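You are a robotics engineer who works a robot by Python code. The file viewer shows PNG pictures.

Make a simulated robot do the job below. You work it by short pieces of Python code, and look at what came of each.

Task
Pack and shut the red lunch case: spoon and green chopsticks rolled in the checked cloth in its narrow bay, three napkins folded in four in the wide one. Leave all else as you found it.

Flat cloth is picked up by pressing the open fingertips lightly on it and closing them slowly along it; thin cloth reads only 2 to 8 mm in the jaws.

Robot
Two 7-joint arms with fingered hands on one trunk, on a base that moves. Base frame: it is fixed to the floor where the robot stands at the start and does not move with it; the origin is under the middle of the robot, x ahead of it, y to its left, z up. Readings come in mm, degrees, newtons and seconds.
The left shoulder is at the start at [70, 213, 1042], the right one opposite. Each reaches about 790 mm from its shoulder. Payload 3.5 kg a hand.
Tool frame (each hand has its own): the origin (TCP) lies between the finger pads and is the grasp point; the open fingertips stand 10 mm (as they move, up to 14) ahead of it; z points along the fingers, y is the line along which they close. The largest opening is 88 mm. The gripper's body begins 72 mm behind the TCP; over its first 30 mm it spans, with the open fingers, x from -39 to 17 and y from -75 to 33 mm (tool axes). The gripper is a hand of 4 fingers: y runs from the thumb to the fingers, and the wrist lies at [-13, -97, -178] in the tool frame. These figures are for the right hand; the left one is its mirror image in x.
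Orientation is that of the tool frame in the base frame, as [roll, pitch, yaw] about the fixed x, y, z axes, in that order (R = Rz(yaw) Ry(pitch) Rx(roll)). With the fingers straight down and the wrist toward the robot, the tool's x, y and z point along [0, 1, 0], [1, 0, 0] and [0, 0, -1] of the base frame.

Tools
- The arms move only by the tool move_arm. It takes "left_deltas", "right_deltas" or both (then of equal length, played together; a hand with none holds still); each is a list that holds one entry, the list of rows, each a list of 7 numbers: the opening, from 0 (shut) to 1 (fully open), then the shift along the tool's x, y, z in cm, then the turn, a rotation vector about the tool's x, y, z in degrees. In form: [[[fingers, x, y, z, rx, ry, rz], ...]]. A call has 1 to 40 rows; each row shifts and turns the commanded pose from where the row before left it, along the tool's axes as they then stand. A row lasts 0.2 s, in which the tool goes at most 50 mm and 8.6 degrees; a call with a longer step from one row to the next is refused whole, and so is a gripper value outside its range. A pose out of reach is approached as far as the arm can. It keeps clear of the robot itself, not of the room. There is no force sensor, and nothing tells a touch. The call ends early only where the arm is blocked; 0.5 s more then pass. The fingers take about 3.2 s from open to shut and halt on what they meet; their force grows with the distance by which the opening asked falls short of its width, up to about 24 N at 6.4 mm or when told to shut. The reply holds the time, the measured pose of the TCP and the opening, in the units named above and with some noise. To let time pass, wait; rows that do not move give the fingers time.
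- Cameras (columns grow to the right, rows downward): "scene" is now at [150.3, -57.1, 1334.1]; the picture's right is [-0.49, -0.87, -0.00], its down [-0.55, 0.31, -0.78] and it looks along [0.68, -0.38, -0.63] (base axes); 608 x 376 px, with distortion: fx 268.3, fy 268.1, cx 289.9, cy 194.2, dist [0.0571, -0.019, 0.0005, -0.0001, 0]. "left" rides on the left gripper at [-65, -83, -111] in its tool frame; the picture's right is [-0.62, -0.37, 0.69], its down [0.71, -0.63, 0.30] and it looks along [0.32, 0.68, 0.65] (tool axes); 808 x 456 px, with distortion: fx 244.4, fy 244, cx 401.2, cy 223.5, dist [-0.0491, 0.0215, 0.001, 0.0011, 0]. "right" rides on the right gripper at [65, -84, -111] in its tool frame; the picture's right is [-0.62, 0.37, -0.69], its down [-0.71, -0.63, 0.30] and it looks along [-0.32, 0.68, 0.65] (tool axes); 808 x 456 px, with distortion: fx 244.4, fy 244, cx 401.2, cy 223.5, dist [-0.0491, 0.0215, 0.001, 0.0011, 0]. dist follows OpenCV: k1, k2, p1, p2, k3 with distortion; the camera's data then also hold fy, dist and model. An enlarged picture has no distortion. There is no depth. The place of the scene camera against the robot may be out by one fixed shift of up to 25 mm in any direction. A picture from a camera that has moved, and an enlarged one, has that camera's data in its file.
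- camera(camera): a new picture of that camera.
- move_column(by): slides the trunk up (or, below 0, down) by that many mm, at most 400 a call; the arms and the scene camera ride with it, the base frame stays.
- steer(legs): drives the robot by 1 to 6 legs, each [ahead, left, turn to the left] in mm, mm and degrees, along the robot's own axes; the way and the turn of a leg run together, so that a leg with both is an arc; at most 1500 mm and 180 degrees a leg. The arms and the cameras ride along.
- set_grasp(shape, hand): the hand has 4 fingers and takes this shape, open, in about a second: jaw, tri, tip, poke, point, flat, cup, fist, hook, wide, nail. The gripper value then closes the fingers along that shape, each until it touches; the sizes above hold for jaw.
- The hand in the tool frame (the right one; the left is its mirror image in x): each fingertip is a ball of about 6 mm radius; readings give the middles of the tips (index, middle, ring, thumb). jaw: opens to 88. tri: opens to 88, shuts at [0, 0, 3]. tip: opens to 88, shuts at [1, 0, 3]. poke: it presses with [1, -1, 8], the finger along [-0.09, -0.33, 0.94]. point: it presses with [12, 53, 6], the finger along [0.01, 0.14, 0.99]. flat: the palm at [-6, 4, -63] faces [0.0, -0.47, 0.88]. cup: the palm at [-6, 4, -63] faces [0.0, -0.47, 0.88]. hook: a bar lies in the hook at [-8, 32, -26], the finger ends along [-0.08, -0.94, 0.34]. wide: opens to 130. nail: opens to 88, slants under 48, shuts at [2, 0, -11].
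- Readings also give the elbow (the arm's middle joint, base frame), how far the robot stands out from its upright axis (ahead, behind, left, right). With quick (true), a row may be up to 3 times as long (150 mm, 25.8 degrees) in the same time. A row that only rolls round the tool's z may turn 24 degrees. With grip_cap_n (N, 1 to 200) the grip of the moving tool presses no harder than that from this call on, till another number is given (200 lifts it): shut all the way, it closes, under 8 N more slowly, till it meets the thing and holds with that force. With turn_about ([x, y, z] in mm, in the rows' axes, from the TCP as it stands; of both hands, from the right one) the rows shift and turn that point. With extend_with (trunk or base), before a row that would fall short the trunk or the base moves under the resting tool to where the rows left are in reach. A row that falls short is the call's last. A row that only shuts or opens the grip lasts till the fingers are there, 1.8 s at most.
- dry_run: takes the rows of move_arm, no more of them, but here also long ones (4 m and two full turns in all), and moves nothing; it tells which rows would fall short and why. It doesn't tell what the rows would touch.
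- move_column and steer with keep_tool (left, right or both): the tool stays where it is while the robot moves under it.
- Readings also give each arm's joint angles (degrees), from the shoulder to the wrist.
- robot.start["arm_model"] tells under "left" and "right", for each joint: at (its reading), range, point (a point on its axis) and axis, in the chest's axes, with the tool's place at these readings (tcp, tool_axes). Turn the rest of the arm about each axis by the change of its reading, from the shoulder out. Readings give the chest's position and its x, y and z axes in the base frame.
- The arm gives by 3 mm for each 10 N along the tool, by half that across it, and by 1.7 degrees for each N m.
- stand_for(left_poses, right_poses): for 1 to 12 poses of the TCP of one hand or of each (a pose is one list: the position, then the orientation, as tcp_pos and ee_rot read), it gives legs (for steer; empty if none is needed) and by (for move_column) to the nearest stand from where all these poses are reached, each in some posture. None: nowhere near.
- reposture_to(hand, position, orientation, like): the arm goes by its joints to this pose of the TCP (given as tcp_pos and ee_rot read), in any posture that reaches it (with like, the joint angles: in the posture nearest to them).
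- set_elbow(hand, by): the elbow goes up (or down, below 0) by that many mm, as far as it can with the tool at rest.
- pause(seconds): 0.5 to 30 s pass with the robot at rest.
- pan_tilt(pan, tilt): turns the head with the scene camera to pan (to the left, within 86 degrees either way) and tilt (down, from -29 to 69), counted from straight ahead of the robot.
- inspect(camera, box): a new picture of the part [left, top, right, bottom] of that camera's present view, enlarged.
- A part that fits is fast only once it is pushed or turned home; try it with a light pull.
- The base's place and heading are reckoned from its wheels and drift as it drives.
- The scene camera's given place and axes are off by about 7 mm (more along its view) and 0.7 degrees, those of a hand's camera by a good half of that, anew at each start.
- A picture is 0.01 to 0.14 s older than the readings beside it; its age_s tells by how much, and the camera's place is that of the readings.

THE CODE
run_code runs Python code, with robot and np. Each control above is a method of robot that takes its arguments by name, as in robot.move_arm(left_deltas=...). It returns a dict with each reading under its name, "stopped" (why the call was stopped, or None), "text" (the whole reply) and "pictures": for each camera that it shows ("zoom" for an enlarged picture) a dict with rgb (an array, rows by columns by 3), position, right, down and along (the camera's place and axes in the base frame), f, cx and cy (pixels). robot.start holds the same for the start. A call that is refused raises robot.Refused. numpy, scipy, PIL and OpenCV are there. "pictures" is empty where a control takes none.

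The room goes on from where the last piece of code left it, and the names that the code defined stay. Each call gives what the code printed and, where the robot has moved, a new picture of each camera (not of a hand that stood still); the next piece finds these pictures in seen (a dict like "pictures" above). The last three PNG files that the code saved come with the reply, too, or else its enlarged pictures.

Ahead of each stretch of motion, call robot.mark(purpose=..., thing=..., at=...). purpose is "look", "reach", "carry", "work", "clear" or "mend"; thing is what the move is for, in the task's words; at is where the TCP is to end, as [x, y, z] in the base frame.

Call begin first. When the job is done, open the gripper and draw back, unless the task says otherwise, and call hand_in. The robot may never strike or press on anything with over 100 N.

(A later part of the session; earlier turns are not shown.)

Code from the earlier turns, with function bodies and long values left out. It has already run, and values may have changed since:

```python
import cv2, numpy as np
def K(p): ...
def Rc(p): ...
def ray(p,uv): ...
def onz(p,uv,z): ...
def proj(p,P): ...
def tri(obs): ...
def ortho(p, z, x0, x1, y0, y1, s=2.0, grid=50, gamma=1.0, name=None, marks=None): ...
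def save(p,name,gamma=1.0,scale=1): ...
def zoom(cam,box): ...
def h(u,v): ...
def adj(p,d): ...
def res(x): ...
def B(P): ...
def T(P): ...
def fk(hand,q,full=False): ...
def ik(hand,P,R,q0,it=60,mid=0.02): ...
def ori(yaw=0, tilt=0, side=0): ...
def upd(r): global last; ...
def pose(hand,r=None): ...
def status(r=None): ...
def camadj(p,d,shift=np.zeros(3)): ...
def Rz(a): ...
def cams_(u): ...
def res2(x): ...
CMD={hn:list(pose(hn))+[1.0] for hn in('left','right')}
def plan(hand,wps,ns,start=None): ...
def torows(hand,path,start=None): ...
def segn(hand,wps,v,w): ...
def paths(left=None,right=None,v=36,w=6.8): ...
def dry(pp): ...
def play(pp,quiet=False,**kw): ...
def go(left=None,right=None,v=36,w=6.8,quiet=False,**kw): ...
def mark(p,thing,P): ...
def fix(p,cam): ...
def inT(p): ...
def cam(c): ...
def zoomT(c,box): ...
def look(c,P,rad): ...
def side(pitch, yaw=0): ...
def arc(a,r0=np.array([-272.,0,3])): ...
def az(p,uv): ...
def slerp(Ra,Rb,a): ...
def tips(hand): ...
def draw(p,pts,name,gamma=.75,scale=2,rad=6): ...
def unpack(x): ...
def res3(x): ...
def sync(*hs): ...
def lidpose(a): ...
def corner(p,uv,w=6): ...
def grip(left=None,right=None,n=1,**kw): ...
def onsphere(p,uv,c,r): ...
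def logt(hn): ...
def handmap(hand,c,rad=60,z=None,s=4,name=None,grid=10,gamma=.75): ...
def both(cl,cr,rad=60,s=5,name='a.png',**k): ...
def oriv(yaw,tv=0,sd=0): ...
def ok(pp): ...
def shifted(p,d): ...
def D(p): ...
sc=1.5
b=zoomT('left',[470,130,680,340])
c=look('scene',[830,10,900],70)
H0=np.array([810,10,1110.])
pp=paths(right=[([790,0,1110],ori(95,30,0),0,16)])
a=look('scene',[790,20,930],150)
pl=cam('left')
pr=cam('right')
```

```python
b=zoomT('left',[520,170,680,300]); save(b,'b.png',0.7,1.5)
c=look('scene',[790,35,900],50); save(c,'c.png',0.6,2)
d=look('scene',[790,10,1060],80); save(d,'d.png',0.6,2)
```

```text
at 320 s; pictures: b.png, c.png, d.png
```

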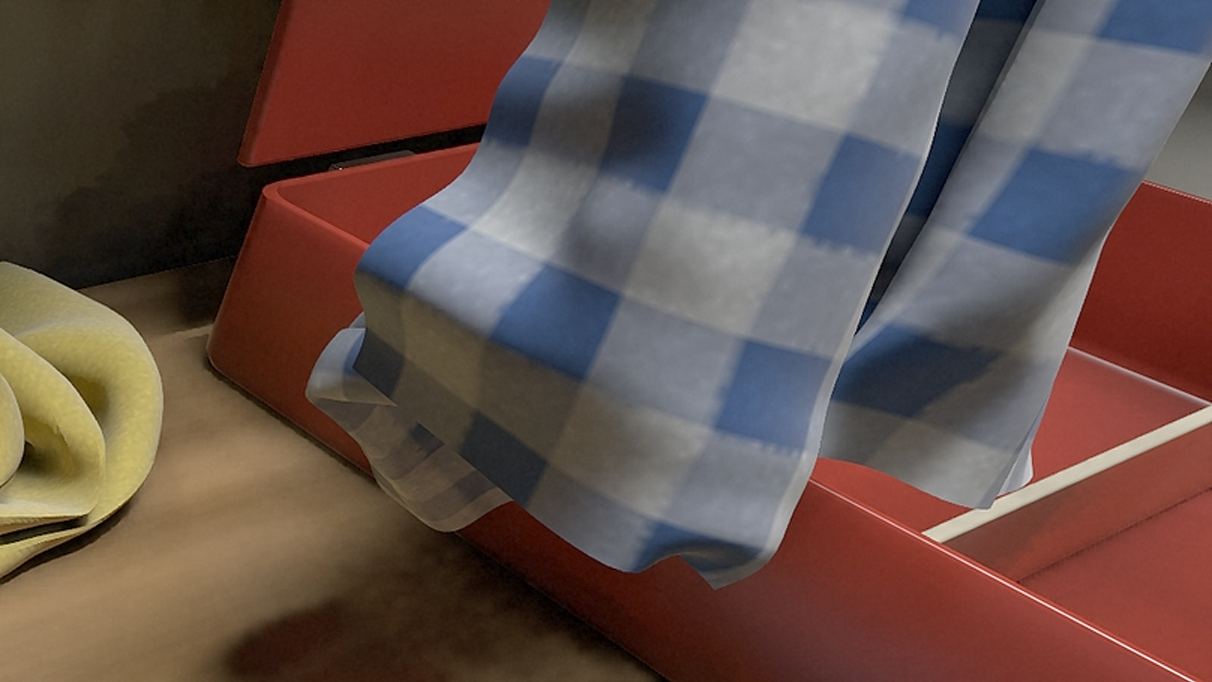

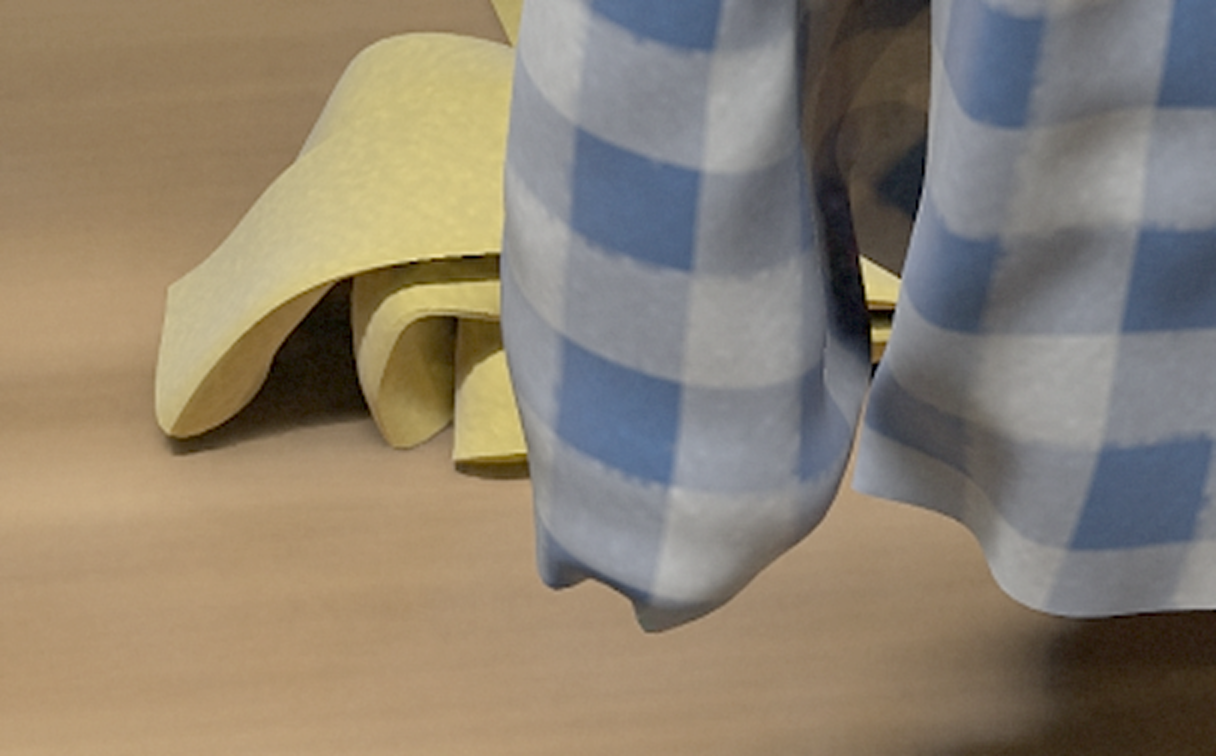

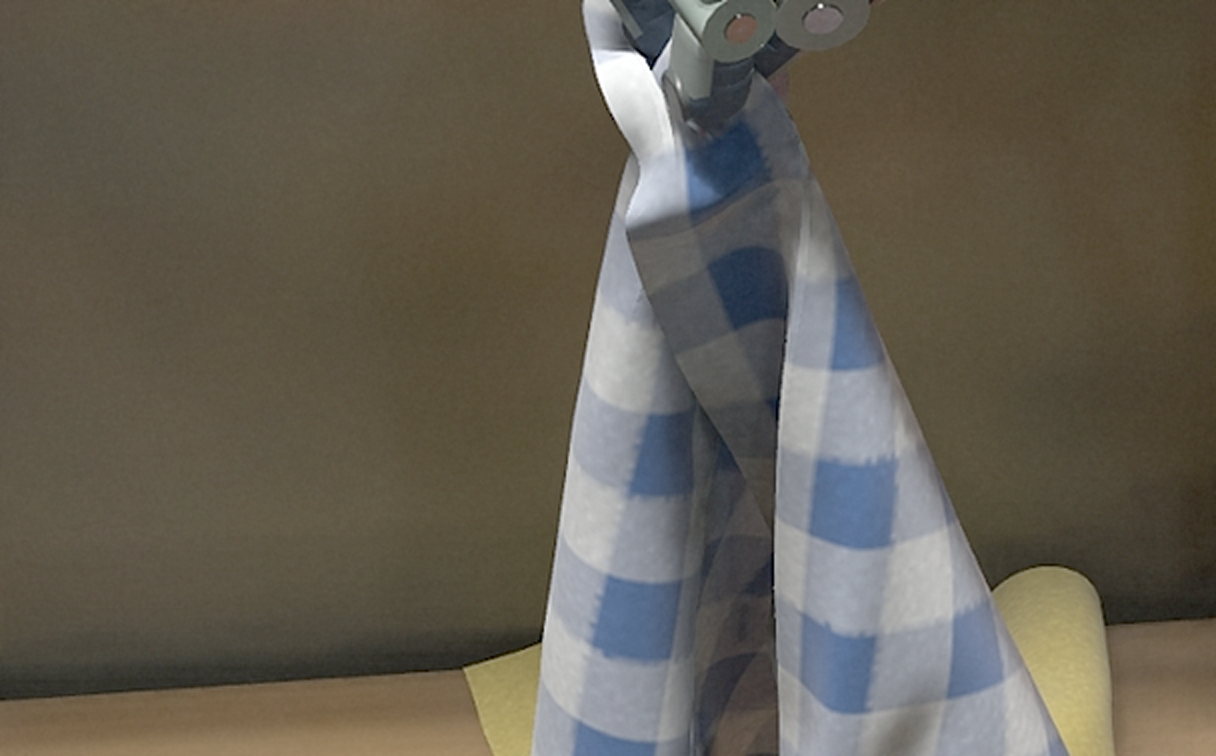

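```python
H0=np.array([800,-6,1114.])
print(tri([(b,(717/sc,588/sc)),(c,h(650,632))]),tri([(b,(635/sc,572/sc)),(c,h(550,587))]))
for r in (220,230,240): print(r,onsphere(b,(355/sc,368/sc),H0,r)[1])
for yw in (130,150,170):
    for tl in (0,-20):
        print(yw,tl,ok(paths(right=[([790,0,1110],ori(yw,tl,0),0,16)])))
def Rzy(z,y):
    z=np.array(z,float); z/=np.linalg.norm(z); y=np.array(y,float); y-=z*(y@z); y/=np.linalg.norm(y)
    return np.column_stack([np.cross(y,z),y,z])
print(CMD['left'][1].round(2))
for ang in (0,20,35):
    s_,c_=np.sin(np.radians(ang)),np.cos(np.radians(ang))
    print(ang,ok(paths(left=[([810,40,905],Rzy([-s_*.9,-c_*.9,-.43],[c_,-s_,0]),0.6,16)])))
```

```text
(array([753.8,  31.7, 898.9]), [1.1, 1.1]) (array([759.9,  42.8, 900.5]), [1.0, 1.0])
220 [818.8  28.4 897.5]
230 [829.    9.8 886.4]
240 [837.6  -5.9 877. ]
7 rows: right hand would fall short: row 4, 5, 6, 7 (row 4: the arm is stretched; short by 0.0 mm and 8.0 degrees; no clear posture reaches the last pose from here; it does with the base 100.0 mm ahead and 0.0 to the left; it does with the tool turned by [13.0, -27.0,
130 0 False
10 rows: right hand would fall short: row 6, 7, 8, 9, 10 (row 6: the arm is stretched; short by 0.0 mm and 8.0 degrees; the last pose is in reach with the trunk moved by 100.0 mm; with extend_with the robot looks for a place from which the rows are in reach)
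130 -20 False
10 rows: right hand would fall short: row 4, 5, 6, 7, 8, 9, 10 (row 4: the arm is stretched; short by 0.0 mm and 8.0 degrees; no clear posture reaches the last pose from here; it does with the base 200.0 mm ahead and 0.0 to the left; with extend_with the robot looks fo
150 0 False
11 rows: right hand would fall short: row 5, 6, 7, 8, 9, 10 (row 5: the arm is stretched; short by 1.0 mm and 7.0 degrees; no clear posture reaches the last pose from here; it does with the base 100.0 mm ahead and 0.0 to the left; it does with the tool turned by [20.0,
150 -20 False
12 rows: right hand would fall short: row 4, 5, 6, 7, 8, 9, 10, 11, 12 (row 4: the arm is stretched; short by 0.0 mm and 8.0 degrees; no clear posture reaches the last pose from here; it does with the base 200.0 mm ahead and 0.0 to the left; with extend_with the robot 
170 0 False
14 rows: right hand would fall short: row 5, 6, 7, 8, 9, 10, 11, 12, 13 (row 5: the arm is stretched; short by 1.0 mm and 7.0 degrees; no clear posture reaches the last pose from here; it does with the base 100.0 mm ahead and 0.0 to the left; it does with the tool turn
170 -20 False
[[ 0.1  1.   0.1]
 [ 0.6 -0.  -0.8]
 [-0.8  0.2 -0.6]]
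0 True
20 True
35 True
at 320 s; pictures: scene
```

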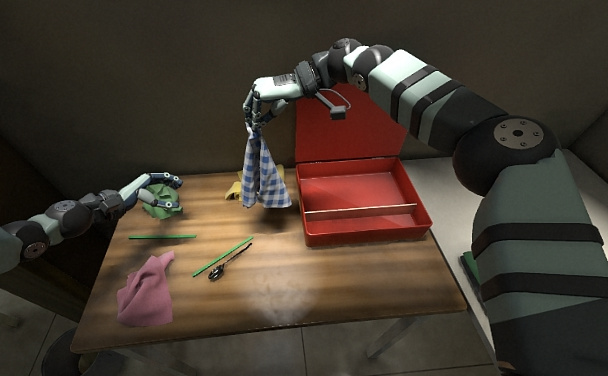

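```python
import io,contextlib
def okq(pp):
    with contextlib.redirect_stdout(io.StringIO()):
        return ok(pp)
for u in (700,650,610):
  for yw in (140,155,170):
    res=[]
    for tl,sd in ((30,0),(10,0),(0,25),(0,-25),(-15,0)):
        res.append(okq(paths(right=[([u+40,0,1110],ori(110,25,0),0,16),([u,-10,1110],ori(yw,tl,sd),0,16)])))
    print(u,yw,res)
for u in (700,650,610):
  for ang in (0,20,35):
    s_,c_=np.sin(np.radians(ang)),np.cos(np.radians(ang))
    print(u,ang,okq(paths(left=[([u,120,905],Rzy([-s_*.9,-c_*.9,-.43],[c_,-s_,0]),0.6,16),([u-10,20,905],None,0.6,16)])))
```

```text
700 140 [True, True, False, True, True]
700 155 [False, True, False, True, True]
700 170 [False, False, False, True, True]
650 140 [True, True, True, True, True]
650 155 [True, True, False, True, True]
650 170 [False, True, False, True, True]
610 140 [True, True, True, True, True]
610 155 [True, True, True, True, True]
610 170 [False, True, True, True, True]
700 0 True
700 20 True
700 35 True
650 0 True
650 20 True
650 35 True
610 0 True
610 20 True
610 35 True
at 320 s; pictures: scene
```

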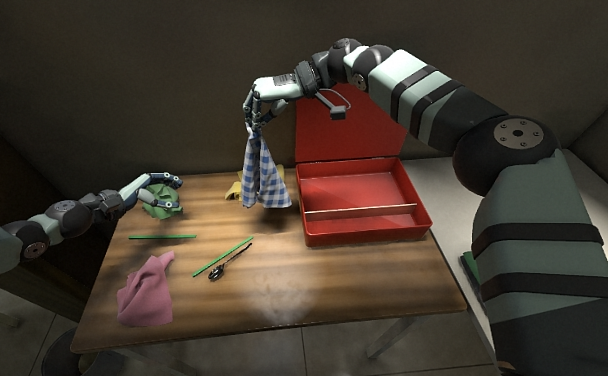

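```python
def Rside(ang,down=25):
    s_,c_=np.sin(np.radians(ang)),np.cos(np.radians(ang)); cd,sd=np.cos(np.radians(down)),np.sin(np.radians(down))
    return Rzy([-s_*cd,-c_*cd,-sd],[c_,-s_,0])
mark('mend','checked cloth',[660,-10,1115])
pp=paths(right=[([710,-5,1113],ori(115,22,0),0,16),([660,-10,1115],ori(160,10,0),0,16)],
         left=[([745,170,930],Rside(10,30),0.55,16),([700,125,925],Rside(22,25),0.55,16)])
if ok(pp):
    play(pp); upd(robot.pause(seconds=0.6))
    a=look('scene',[660,20,930],120); save(a,'a.png',0.7,2)
    pl=cam('left'); save(pl,'l.png',0.7,1.5)
```

```text
left at [699.6 124.2 925.1] err [-0.4 -0.8  0.1] 0.4 deg w 46.0
right at [ 659.2  -10.6 1113.4] err [-0.8 -0.6 -1.6] 0.2 deg w 0.0
at 326 s; pictures: scene, right, left, a.png, l.png
```

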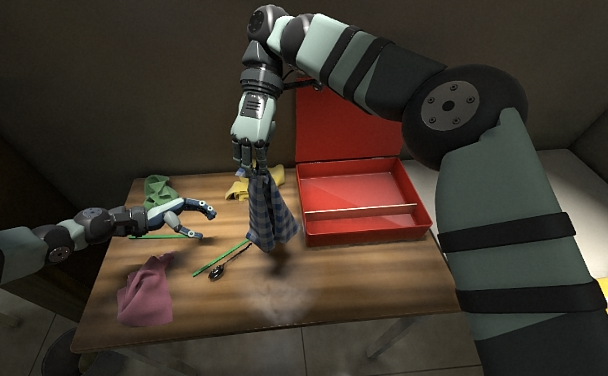

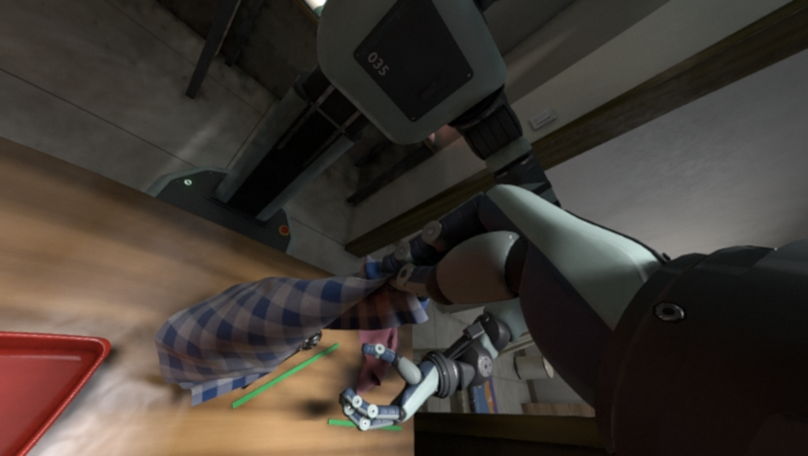

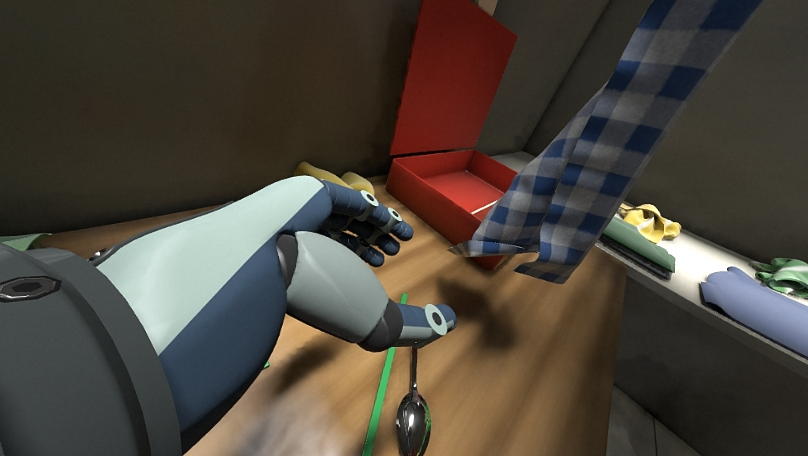

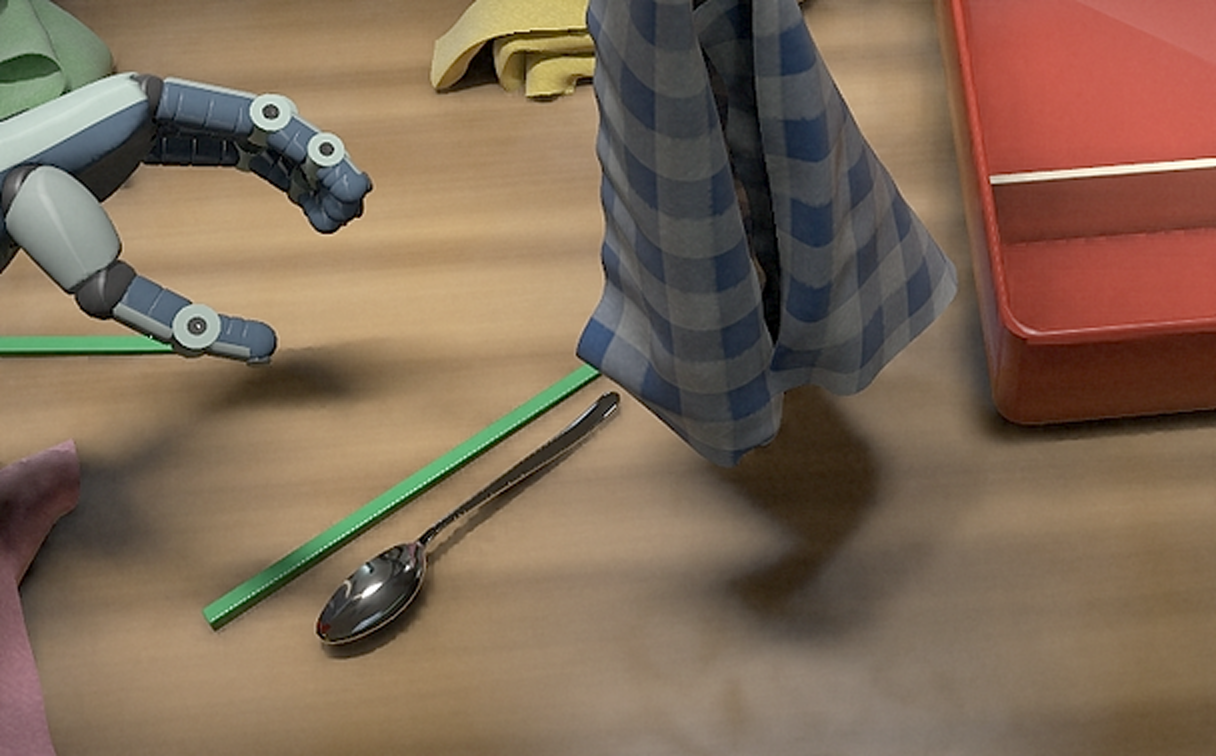

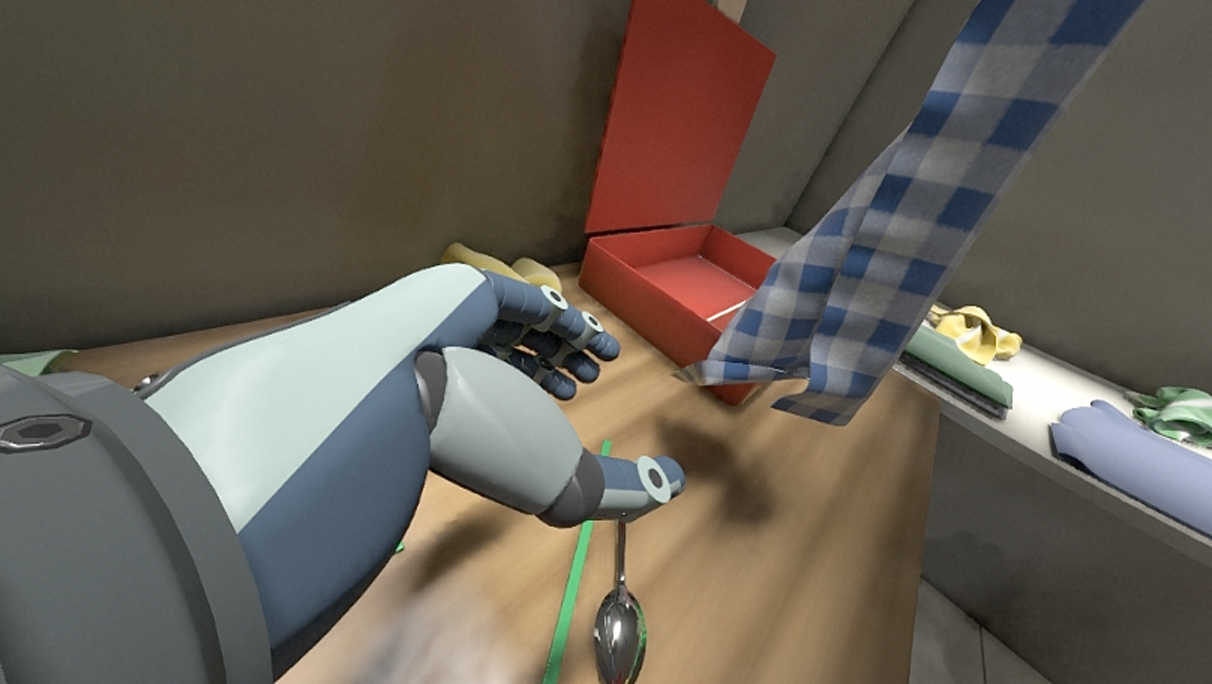

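```python
b=zoomT('left',[430,170,630,300]); save(b,'b.png',0.7,1.5)
c=look('scene',[655,10,900],50); save(c,'c.png',0.6,2)
print('corner',tri([(pl,(514,269)),(a,h(577,355))]),'crease',tri([(pl,(537,254)),(a,h(602,302))]),'fold',tri([(pl,(561,283)),(a,h(731,466))]))
```

```text
corner (array([663.3,  34.3, 909.6]), [0.0, 0.0]) crease (array([662.2,  25. , 930.9]), [5.8, 5.8]) fold (array([626.8, -12.6, 897. ]), [0.8, 0.8])
at 331 s; pictures: b.png, c.png
```

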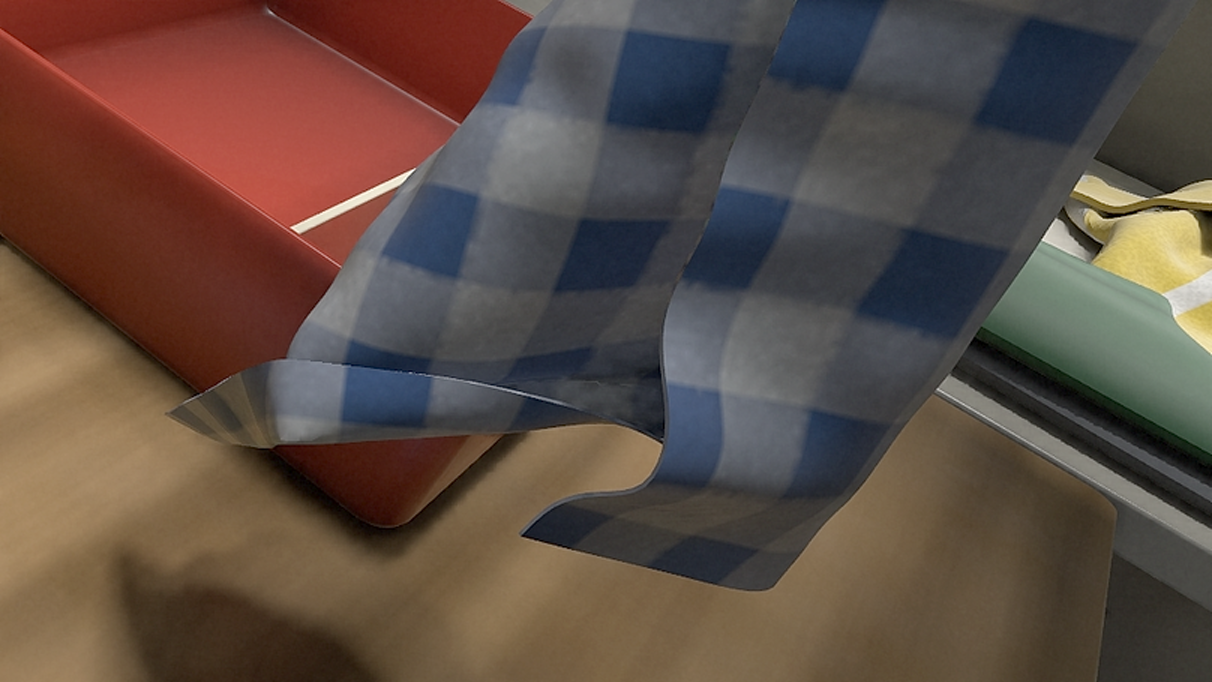

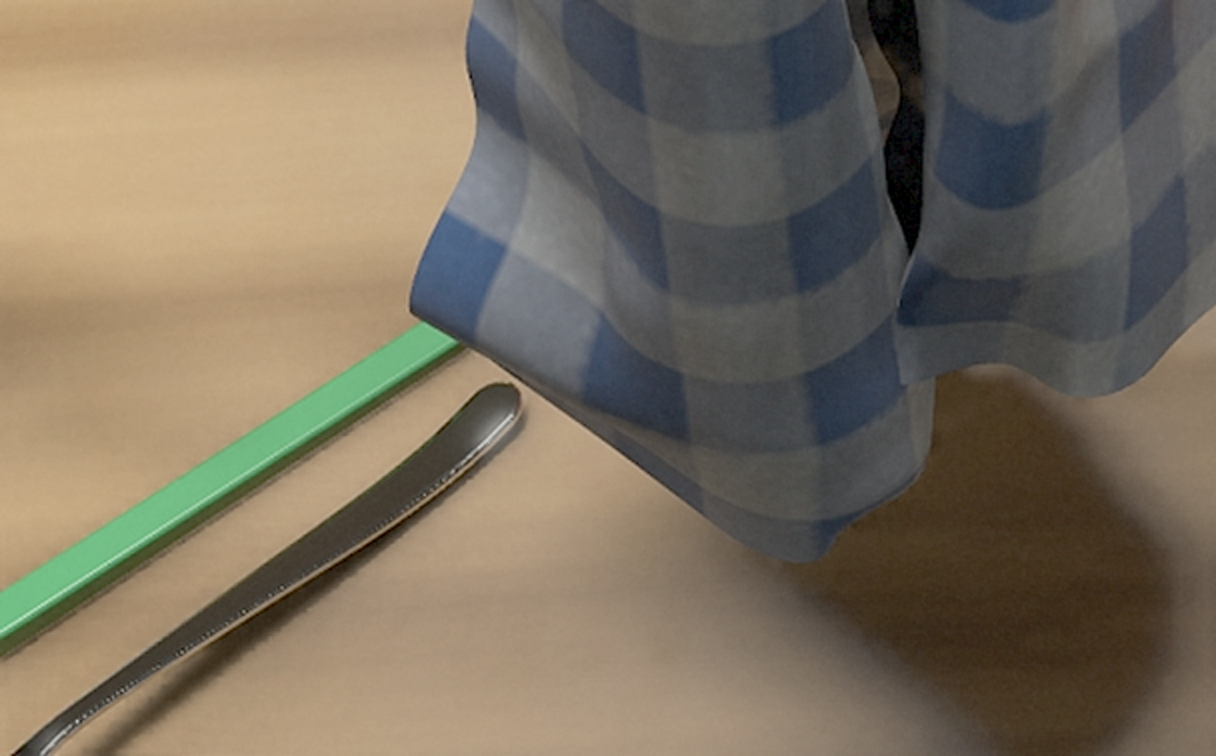

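```python
E1=tri([(b,(650/sc,485/sc)),(c,h(412,312))]); E2=tri([(b,(668/sc,305/sc)),(c,h(476,135))]); print(E1,E2)
E=np.array(E1[0]); 
zdir=Rside(30,20)[:,2]
Pg=E+np.array([-0.5,-0.866,0])*15+np.array([5,-3,0])+[0,0,1]
print(Pg)
mark('mend','checked cloth',Pg)
pp=paths(left=[(Pg-zdir*45,Rside(30,20),0.5,20),(Pg,Rside(30,20),0.5,10)])
if ok(pp):
    play(pp)
    a=look('scene',[655,20,915],70); save(a,'a.png',0.7,2)
    pl=cam('left'); save(pl,'l.png',0.6,1.5)
```

```text
(array([651.5,  32.1, 925.8]), [0.8, 0.8]) (array([664.1,  21.9, 945.9]), [1.3, 1.3])
[649.   16.2 926.8]
left at [649.   15.5 927. ] err [ 0.  -0.7  0.2] 0.3 deg w 44.5
at 336 s; pictures: scene, left, a.png, l.png
```

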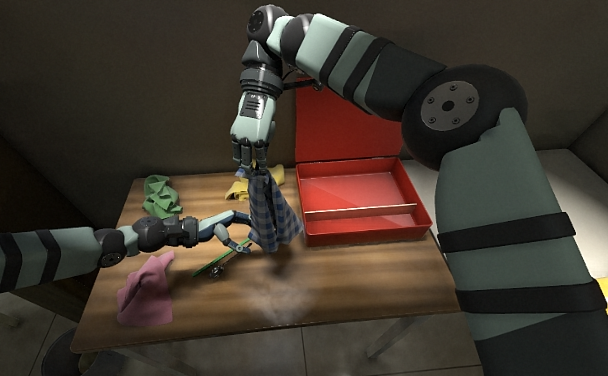

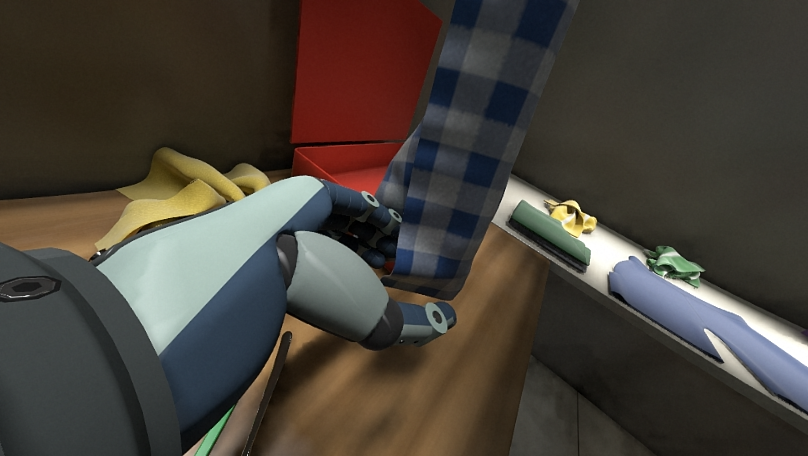

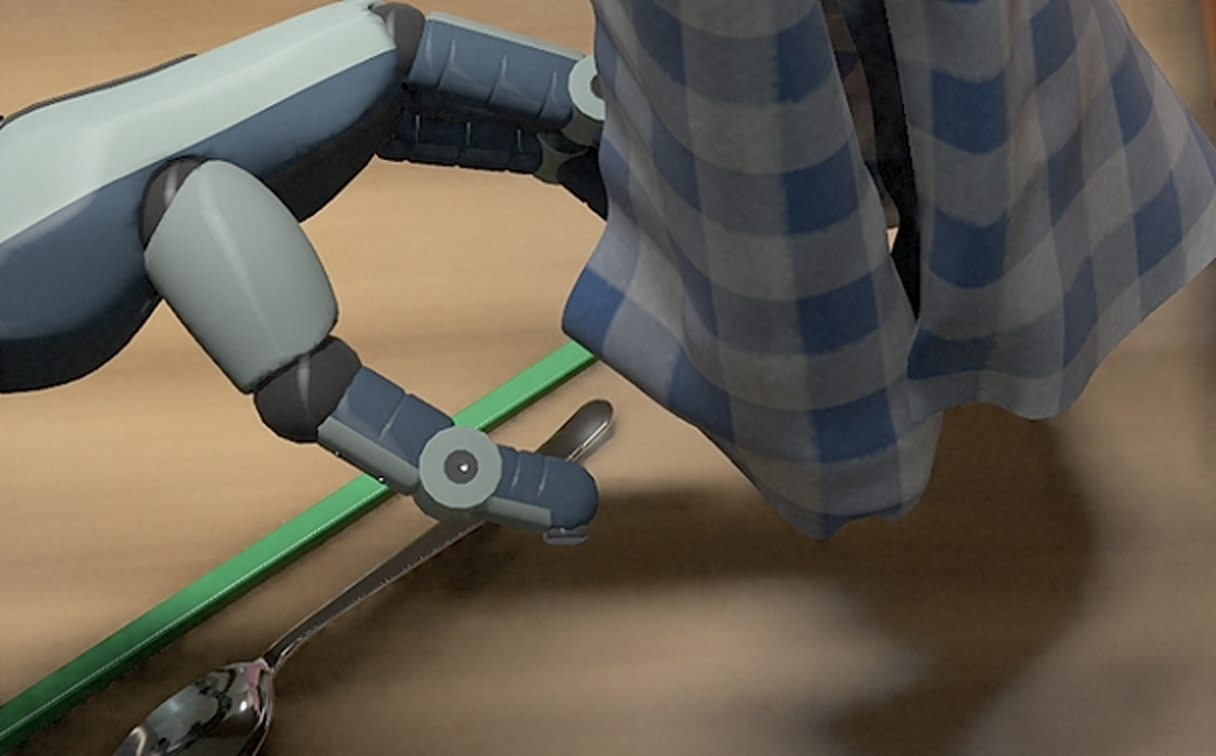

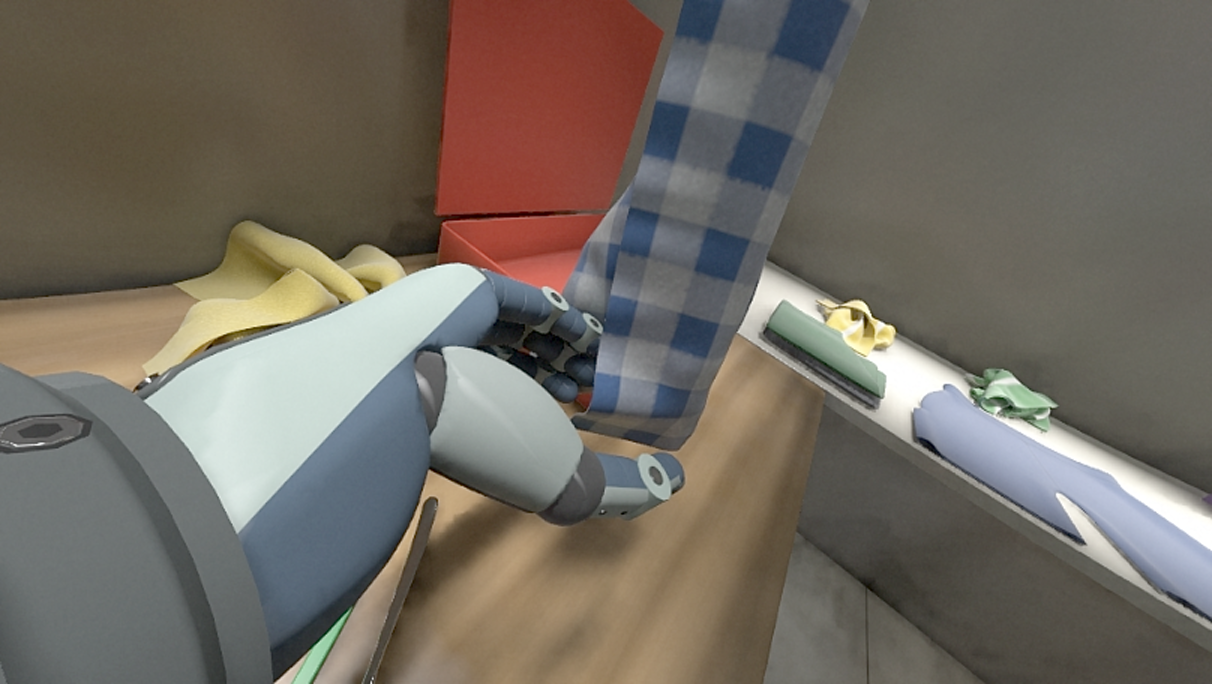

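```python
def pts(P,R,hand):
    m=1 if hand=='right' else -1
    L=dict(cam=[65*m,-84,-111],wrist=[-13*m,-97,-178],body=[-39*m,-75,-90],body2=[17*m,-75,-72],thumb=[0,-50,-45])
    return {k:(np.array(P)+R@np.array(v)).round() for k,v in L.items()}
for yw in (70,90):
  for tl in (15,25,35):
    for sd in (0,-15):
        Rr=oriv(yw,tl,sd)
        pp=paths(right=[([690,-30,1060],ori(120,10,0),0,16),([735,-42,1010],oriv(90,5,0),0,16),([945,-42,832],Rr,0,16)],
                 left=[([670,110,1000],Rside(15,40),0,16),([760,150,1015],oriv(-10,15,-15),0,16),([975,150,835],oriv(-10,40,0),0,16)])
        print(yw,tl,sd,okq(pp),pts([945,-42,832],Rr,'right'))
```

```text
70 15 0 False {'cam': array([830., -99., 916.]), 'wrist': array([ 879., -138.,  999.]), 'body': array([ 932., -126.,  922.]), 'body2': array([ 886., -107.,  891.]), 'thumb': array([917., -89., 871.])}
70 15 -15 False {'cam': array([827., -68., 926.]), 'wrist': array([ 874.,  -88., 1017.]), 'body': array([ 928., -100.,  940.]), 'body2': array([882., -86., 905.]), 'thumb': array([914., -76., 881.])}
70 25 0 False {'cam': array([817., -99., 895.]), 'wrist': array([ 851., -138.,  984.]), 'body': array([ 917., -126.,  918.]), 'body2': array([ 877., -107.,  880.]), 'thumb': array([910., -89., 866.])}
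70 25 -15 False {'cam': array([812., -68., 905.]), 'wrist': array([ 843.,  -88., 1001.]), 'body': array([ 909., -100.,  935.]), 'body2': array([871., -86., 893.]), 'thumb': array([906., -76., 875.])}
70 35 0 False {'cam': array([808., -99., 871.]), 'wrist': array([ 826., -138.,  966.]), 'body': array([ 902., -126.,  912.]), 'body2': array([ 870., -107.,  867.]), 'thumb': array([905., -89., 859.])}
70 35 -15 False {'cam': array([802., -68., 880.]), 'wrist': array([815., -88., 981.]), 'body': array([ 892., -100.,  927.]), 'body2': array([861., -86., 879.]), 'thumb': array([899., -76., 868.])}
90 15 0 False {'cam': array([ 853., -126.,  922.]), 'wrist': array([ 911., -139., 1007.]), 'body': array([ 959., -117.,  929.]), 'body2': array([ 910., -117.,  897.]), 'thumb': array([933., -92., 875.])}
90 15 -15 False {'cam': array([849., -94., 940.]), 'wrist': array([ 907.,  -90., 1026.]), 'body': array([955., -91., 945.]), 'body2': array([906., -96., 914.]), 'thumb': array([930., -79., 886.])}
90 25 0 False {'cam': array([ 839., -126.,  905.]), 'wrist': array([ 882., -139.,  999.]), 'body': array([ 942., -117.,  930.]), 'body2': array([ 899., -117.,  890.]), 'thumb': array([926., -92., 873.])}
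90 25 -15 False {'cam': array([832., -94., 921.]), 'wrist': array([ 874.,  -90., 1016.]), 'body': array([935., -91., 945.]), 'body2': array([892., -96., 905.]), 'thumb': array([921., -79., 883.])}
90 35 0 False {'cam': array([ 828., -126.,  886.]), 'wrist': array([ 854., -139.,  985.]), 'body': array([ 925., -117.,  928.]), 'body2': array([ 890., -117.,  881.]), 'thumb': array([919., -92., 869.])}
90 35 -15 False {'cam': array([818., -94., 900.]), 'wrist': array([ 843.,  -90., 1001.]), 'body': array([916., -91., 941.]), 'body2': array([880., -96., 895.]), 'thumb': array([913., -79., 878.])}
at 343 s; pictures: scene
```

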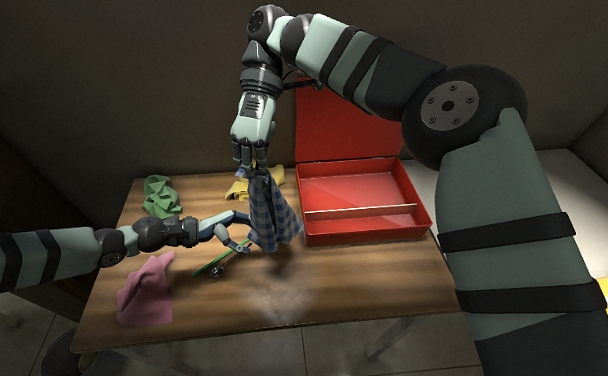

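```python
pp=paths(right=[([690,-30,1060],ori(120,10,0),0,16),([735,-42,1010],oriv(90,5,0),0,16),([945,-42,832],oriv(70,35,-15),0,16)],
                 left=[([670,110,1000],Rside(15,40),0,16),([760,150,1015],oriv(-10,15,-15),0,16),([975,150,835],oriv(-10,40,0),0,16)])
r=dry(pp); print(r if isinstance(r,str) else '')
for u in (800,850,900,930):
    pp=paths(right=[([690,-30,1060],ori(120,10,0),0,16),([735,-42,1010],oriv(90,5,0),0,16),([u,-42,832],oriv(70,35,-15),0,16)])
    print(u,okq(pp))
```

```text
33 rows: right hand would fall short: row 33 (row 33: the arm is stretched; short by 3.0 mm and 0.0 degrees; the last pose is in reach with the trunk moved by -50.0 mm; with extend_with the robot looks for a place from which the rows are in reach)
left fingertips at the last pose, as now bent (base frame): [[1001.0, -111.0, 849.0], [1008.0, -97.0, 850.0], [1011.0, -85.0, 855.0], [963.0, -86.0, 815.0]]
right fingertips at the last pose, as now bent (base frame): [[901.0, -273.0, 826.0], [916.0, -277.0, 833.0], [918.0, -287.0, 846.0], [906.0, -280.0, 831.0]]

800 True
850 True
900 True
930 True
at 347 s; pictures: scene
```

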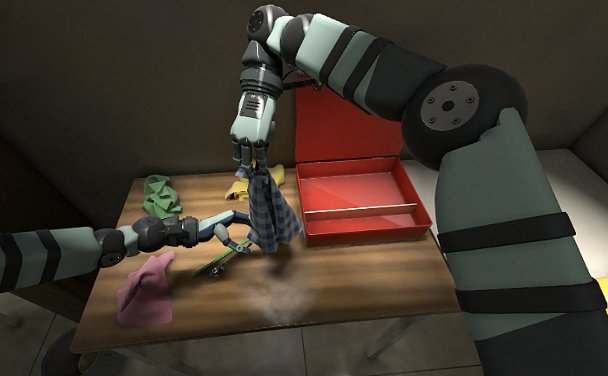

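```python
grip(left=0,grip_cap_n=10)
mark('mend','checked cloth',[725,58,1050])
pp=paths(right=[([662,-20,1113],ori(150,10,0),0,14),([685,-32,1095],ori(120,8,0),0,14),([705,-36,1050],oriv(90,5,0),0,14)],
         left=[([662,75,965],Rside(20,40),0,14),([705,135,1030],Rside(8,68),0,14),([735,148,1055],oriv(-5,10,-5),0,14)])
if ok(pp):
    play(pp); upd(robot.pause(seconds=0.5)); status()
    a=look('scene',[720,55,930],190); save(a,'a.png',0.7,2)
    save(cam('left'),'l.png',0.7,1.5); save(cam('right'),'r.png',0.7,1.5)
```

```text
left at [649.   15.7 927.1] err [ 0.1 -0.5  0.3] 0.3 deg w 0.0
left at [ 734.7  147.9 1054.6] err [-0.3 -0.1 -0.4] 0.4 deg w 0.0
right at [ 704.6  -36.8 1049.1] err [-0.4 -0.8 -0.9] 0.5 deg w 0.0
left [ 734.8  147.9 1054.8] z [0.17, -0.08, -0.98] y [0.98, -0.09, 0.18] w 0.0 jaw q [147.0, 32.0, 37.0, 119.0, 37.0, 12.0, -15.0] elb [ 433.  348. 1366.]
right [ 704.4  -36.8 1049. ] z [0.09, 0.01, -1.0] y [0.0, 1.0, 0.01] w 0.0 jaw q [130.0, 23.0, 49.0, 92.0, 18.0, -38.0, -89.0] elb [ 488. -315. 1328.]
t 358.4 stopped None chest [ 198.9   -4.1 1162. ] base [187.0, -52.8, -15.2]
at 359 s; pictures: scene, right, left, a.png, l.png, r.png
```

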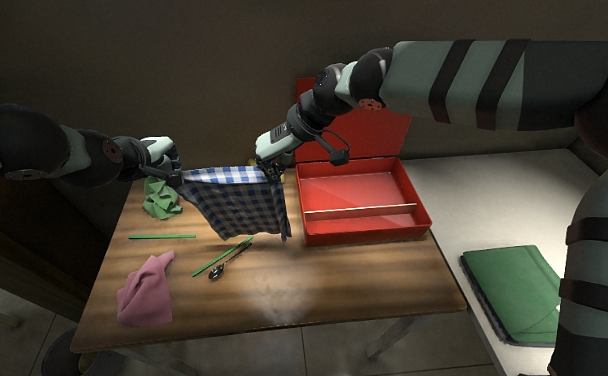

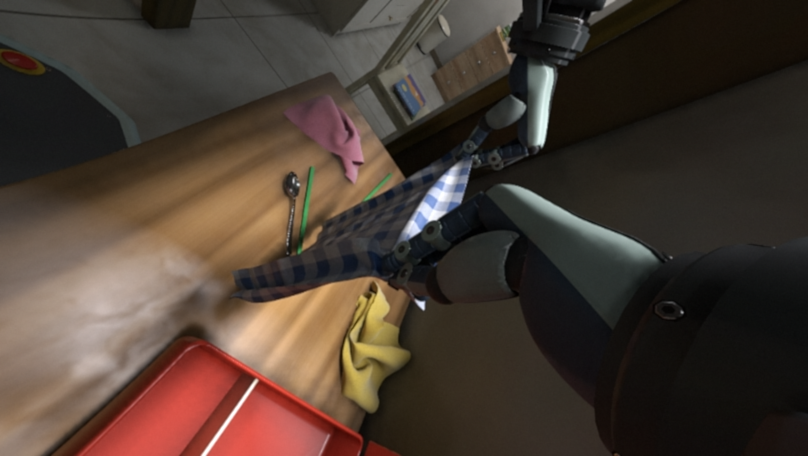

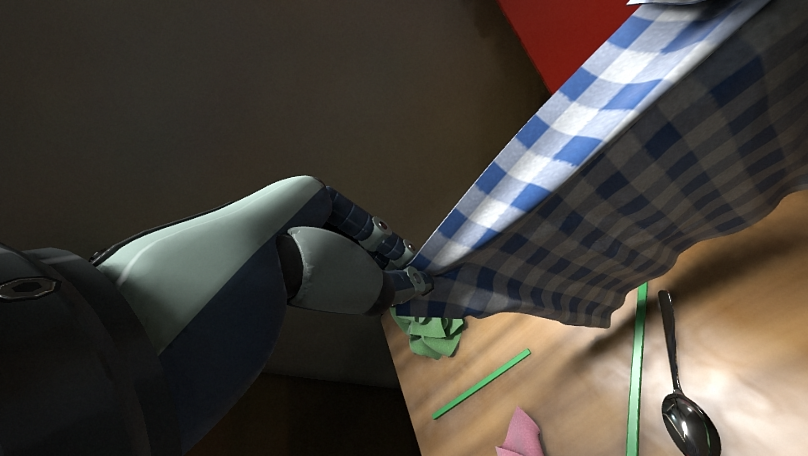

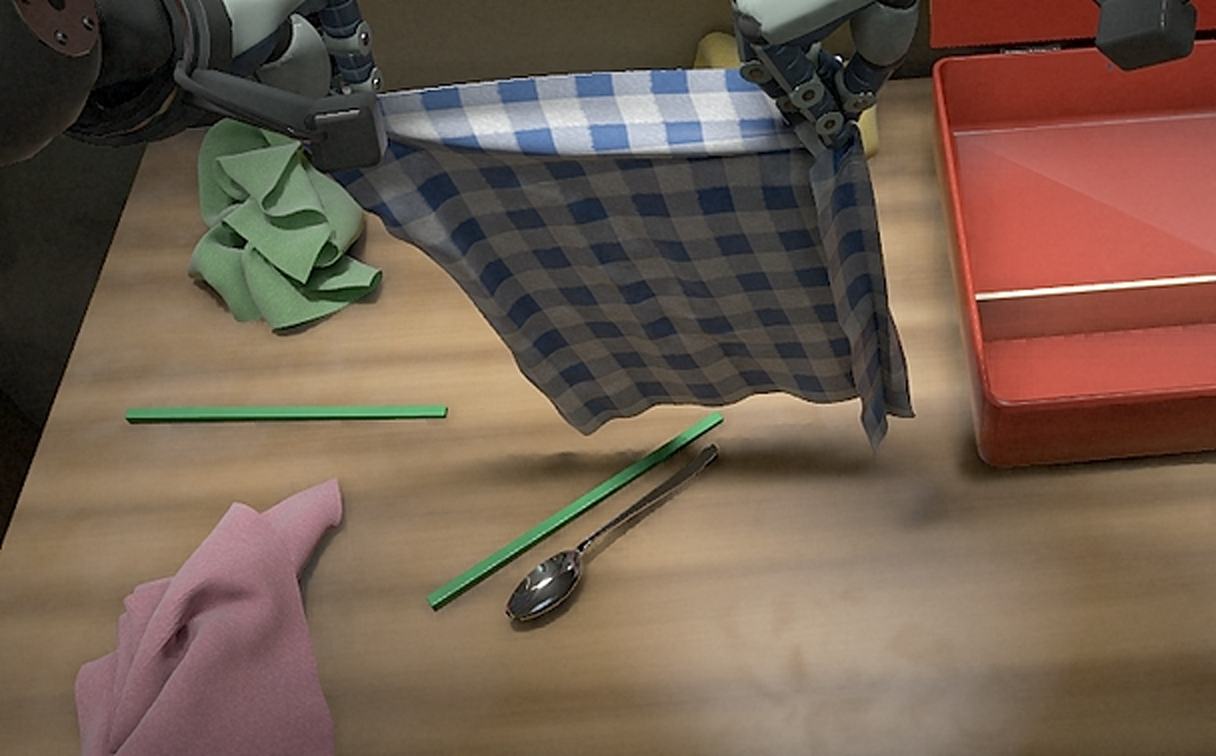

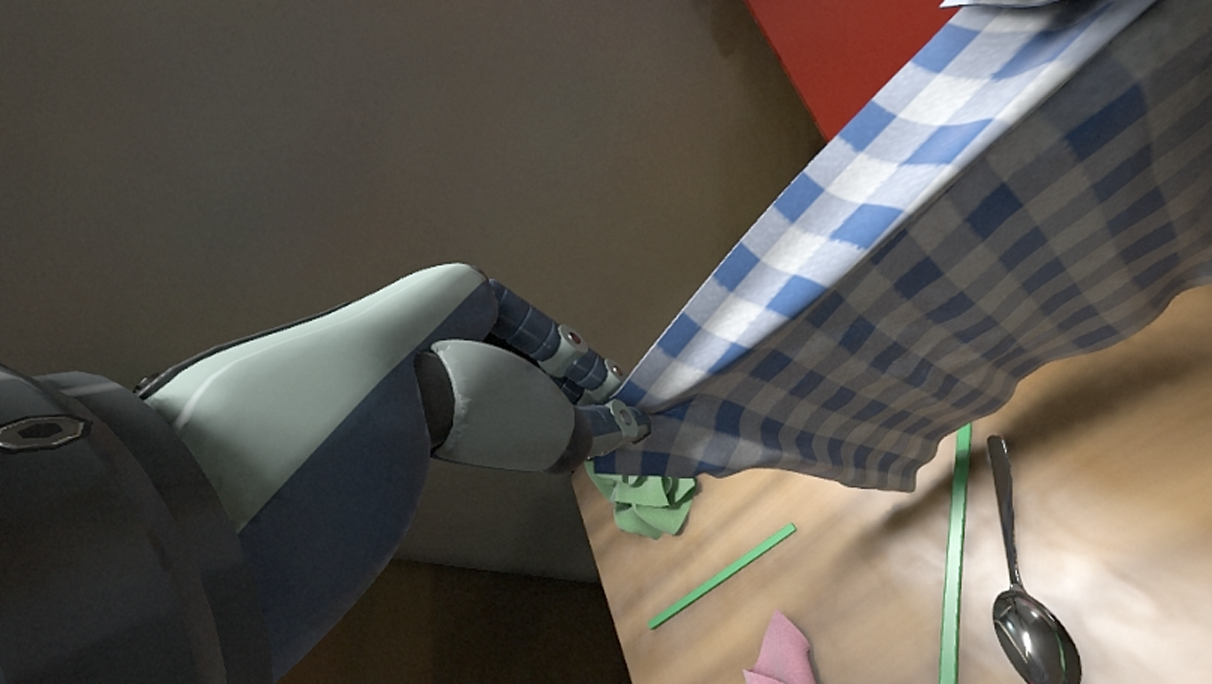

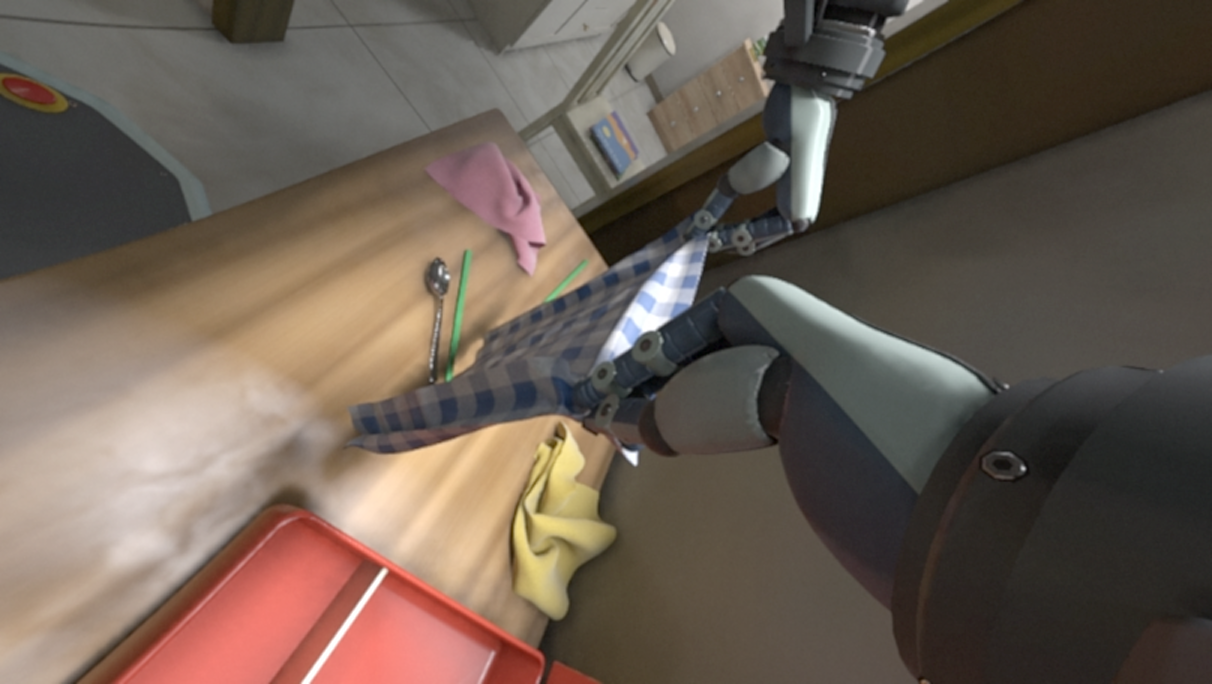

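```python
def RsideR(ang,down=25):
    s_,c_=np.sin(np.radians(ang)),np.cos(np.radians(ang)); cd,sd=np.cos(np.radians(down)),np.sin(np.radians(down))
    return Rzy([-s_*cd,c_*cd,-sd],[c_,s_,0])
mark('mend','checked cloth',[715,-40,935])
pp=paths(left=[([730,140,1100],oriv(-5,15,-15),0,16),([725,125,1135],oriv(-5,20,-30),0,16),(None,None,0,16,4),(None,None,0,16)],
         right=[([705,-10,1005],ori(88,15,0),0,16),([705,45,965],ori(85,30,0),0,16),(None,None,0.5,16,4),([715,-55,945],RsideR(-10,35),0.55,18)])
if ok(pp):
    play(pp); upd(robot.pause(seconds=0.6)); status()
    a=look('scene',[720,80,950],170); save(a,'a.png',0.7,2)
    pr=cam('right'); save(pr,'r.png',0.7,1.5)
```

```text
left at [ 725.3  124.2 1134.2] err [ 0.3 -0.8 -0.8] 0.4 deg w 0.0
right at [714.1 -55.1 944.5] err [-0.9 -0.1 -0.5] 0.4 deg w 47.2
left [ 725.3  124.3 1134.4] z [0.3, -0.5, -0.82] y [0.92, -0.08, 0.38] w 0.0 jaw q [151.0, 52.0, 38.0, 124.0, 21.0, 13.0, -22.0] elb [ 386.  429. 1322.]
right [714.  -55.  944.2] z [0.14, 0.81, -0.57] y [0.99, -0.17, 0.01] w 47.2 jaw q [88.0, 51.0, 68.0, 118.0, 4.0, 29.0, -22.0] elb [ 464. -434. 1146.]
t 366.9 stopped None chest [ 198.6   -4.1 1162.9] base [187.0, -52.8, -15.2]
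at 369 s; pictures: scene, right, left, a.png, r.png
```

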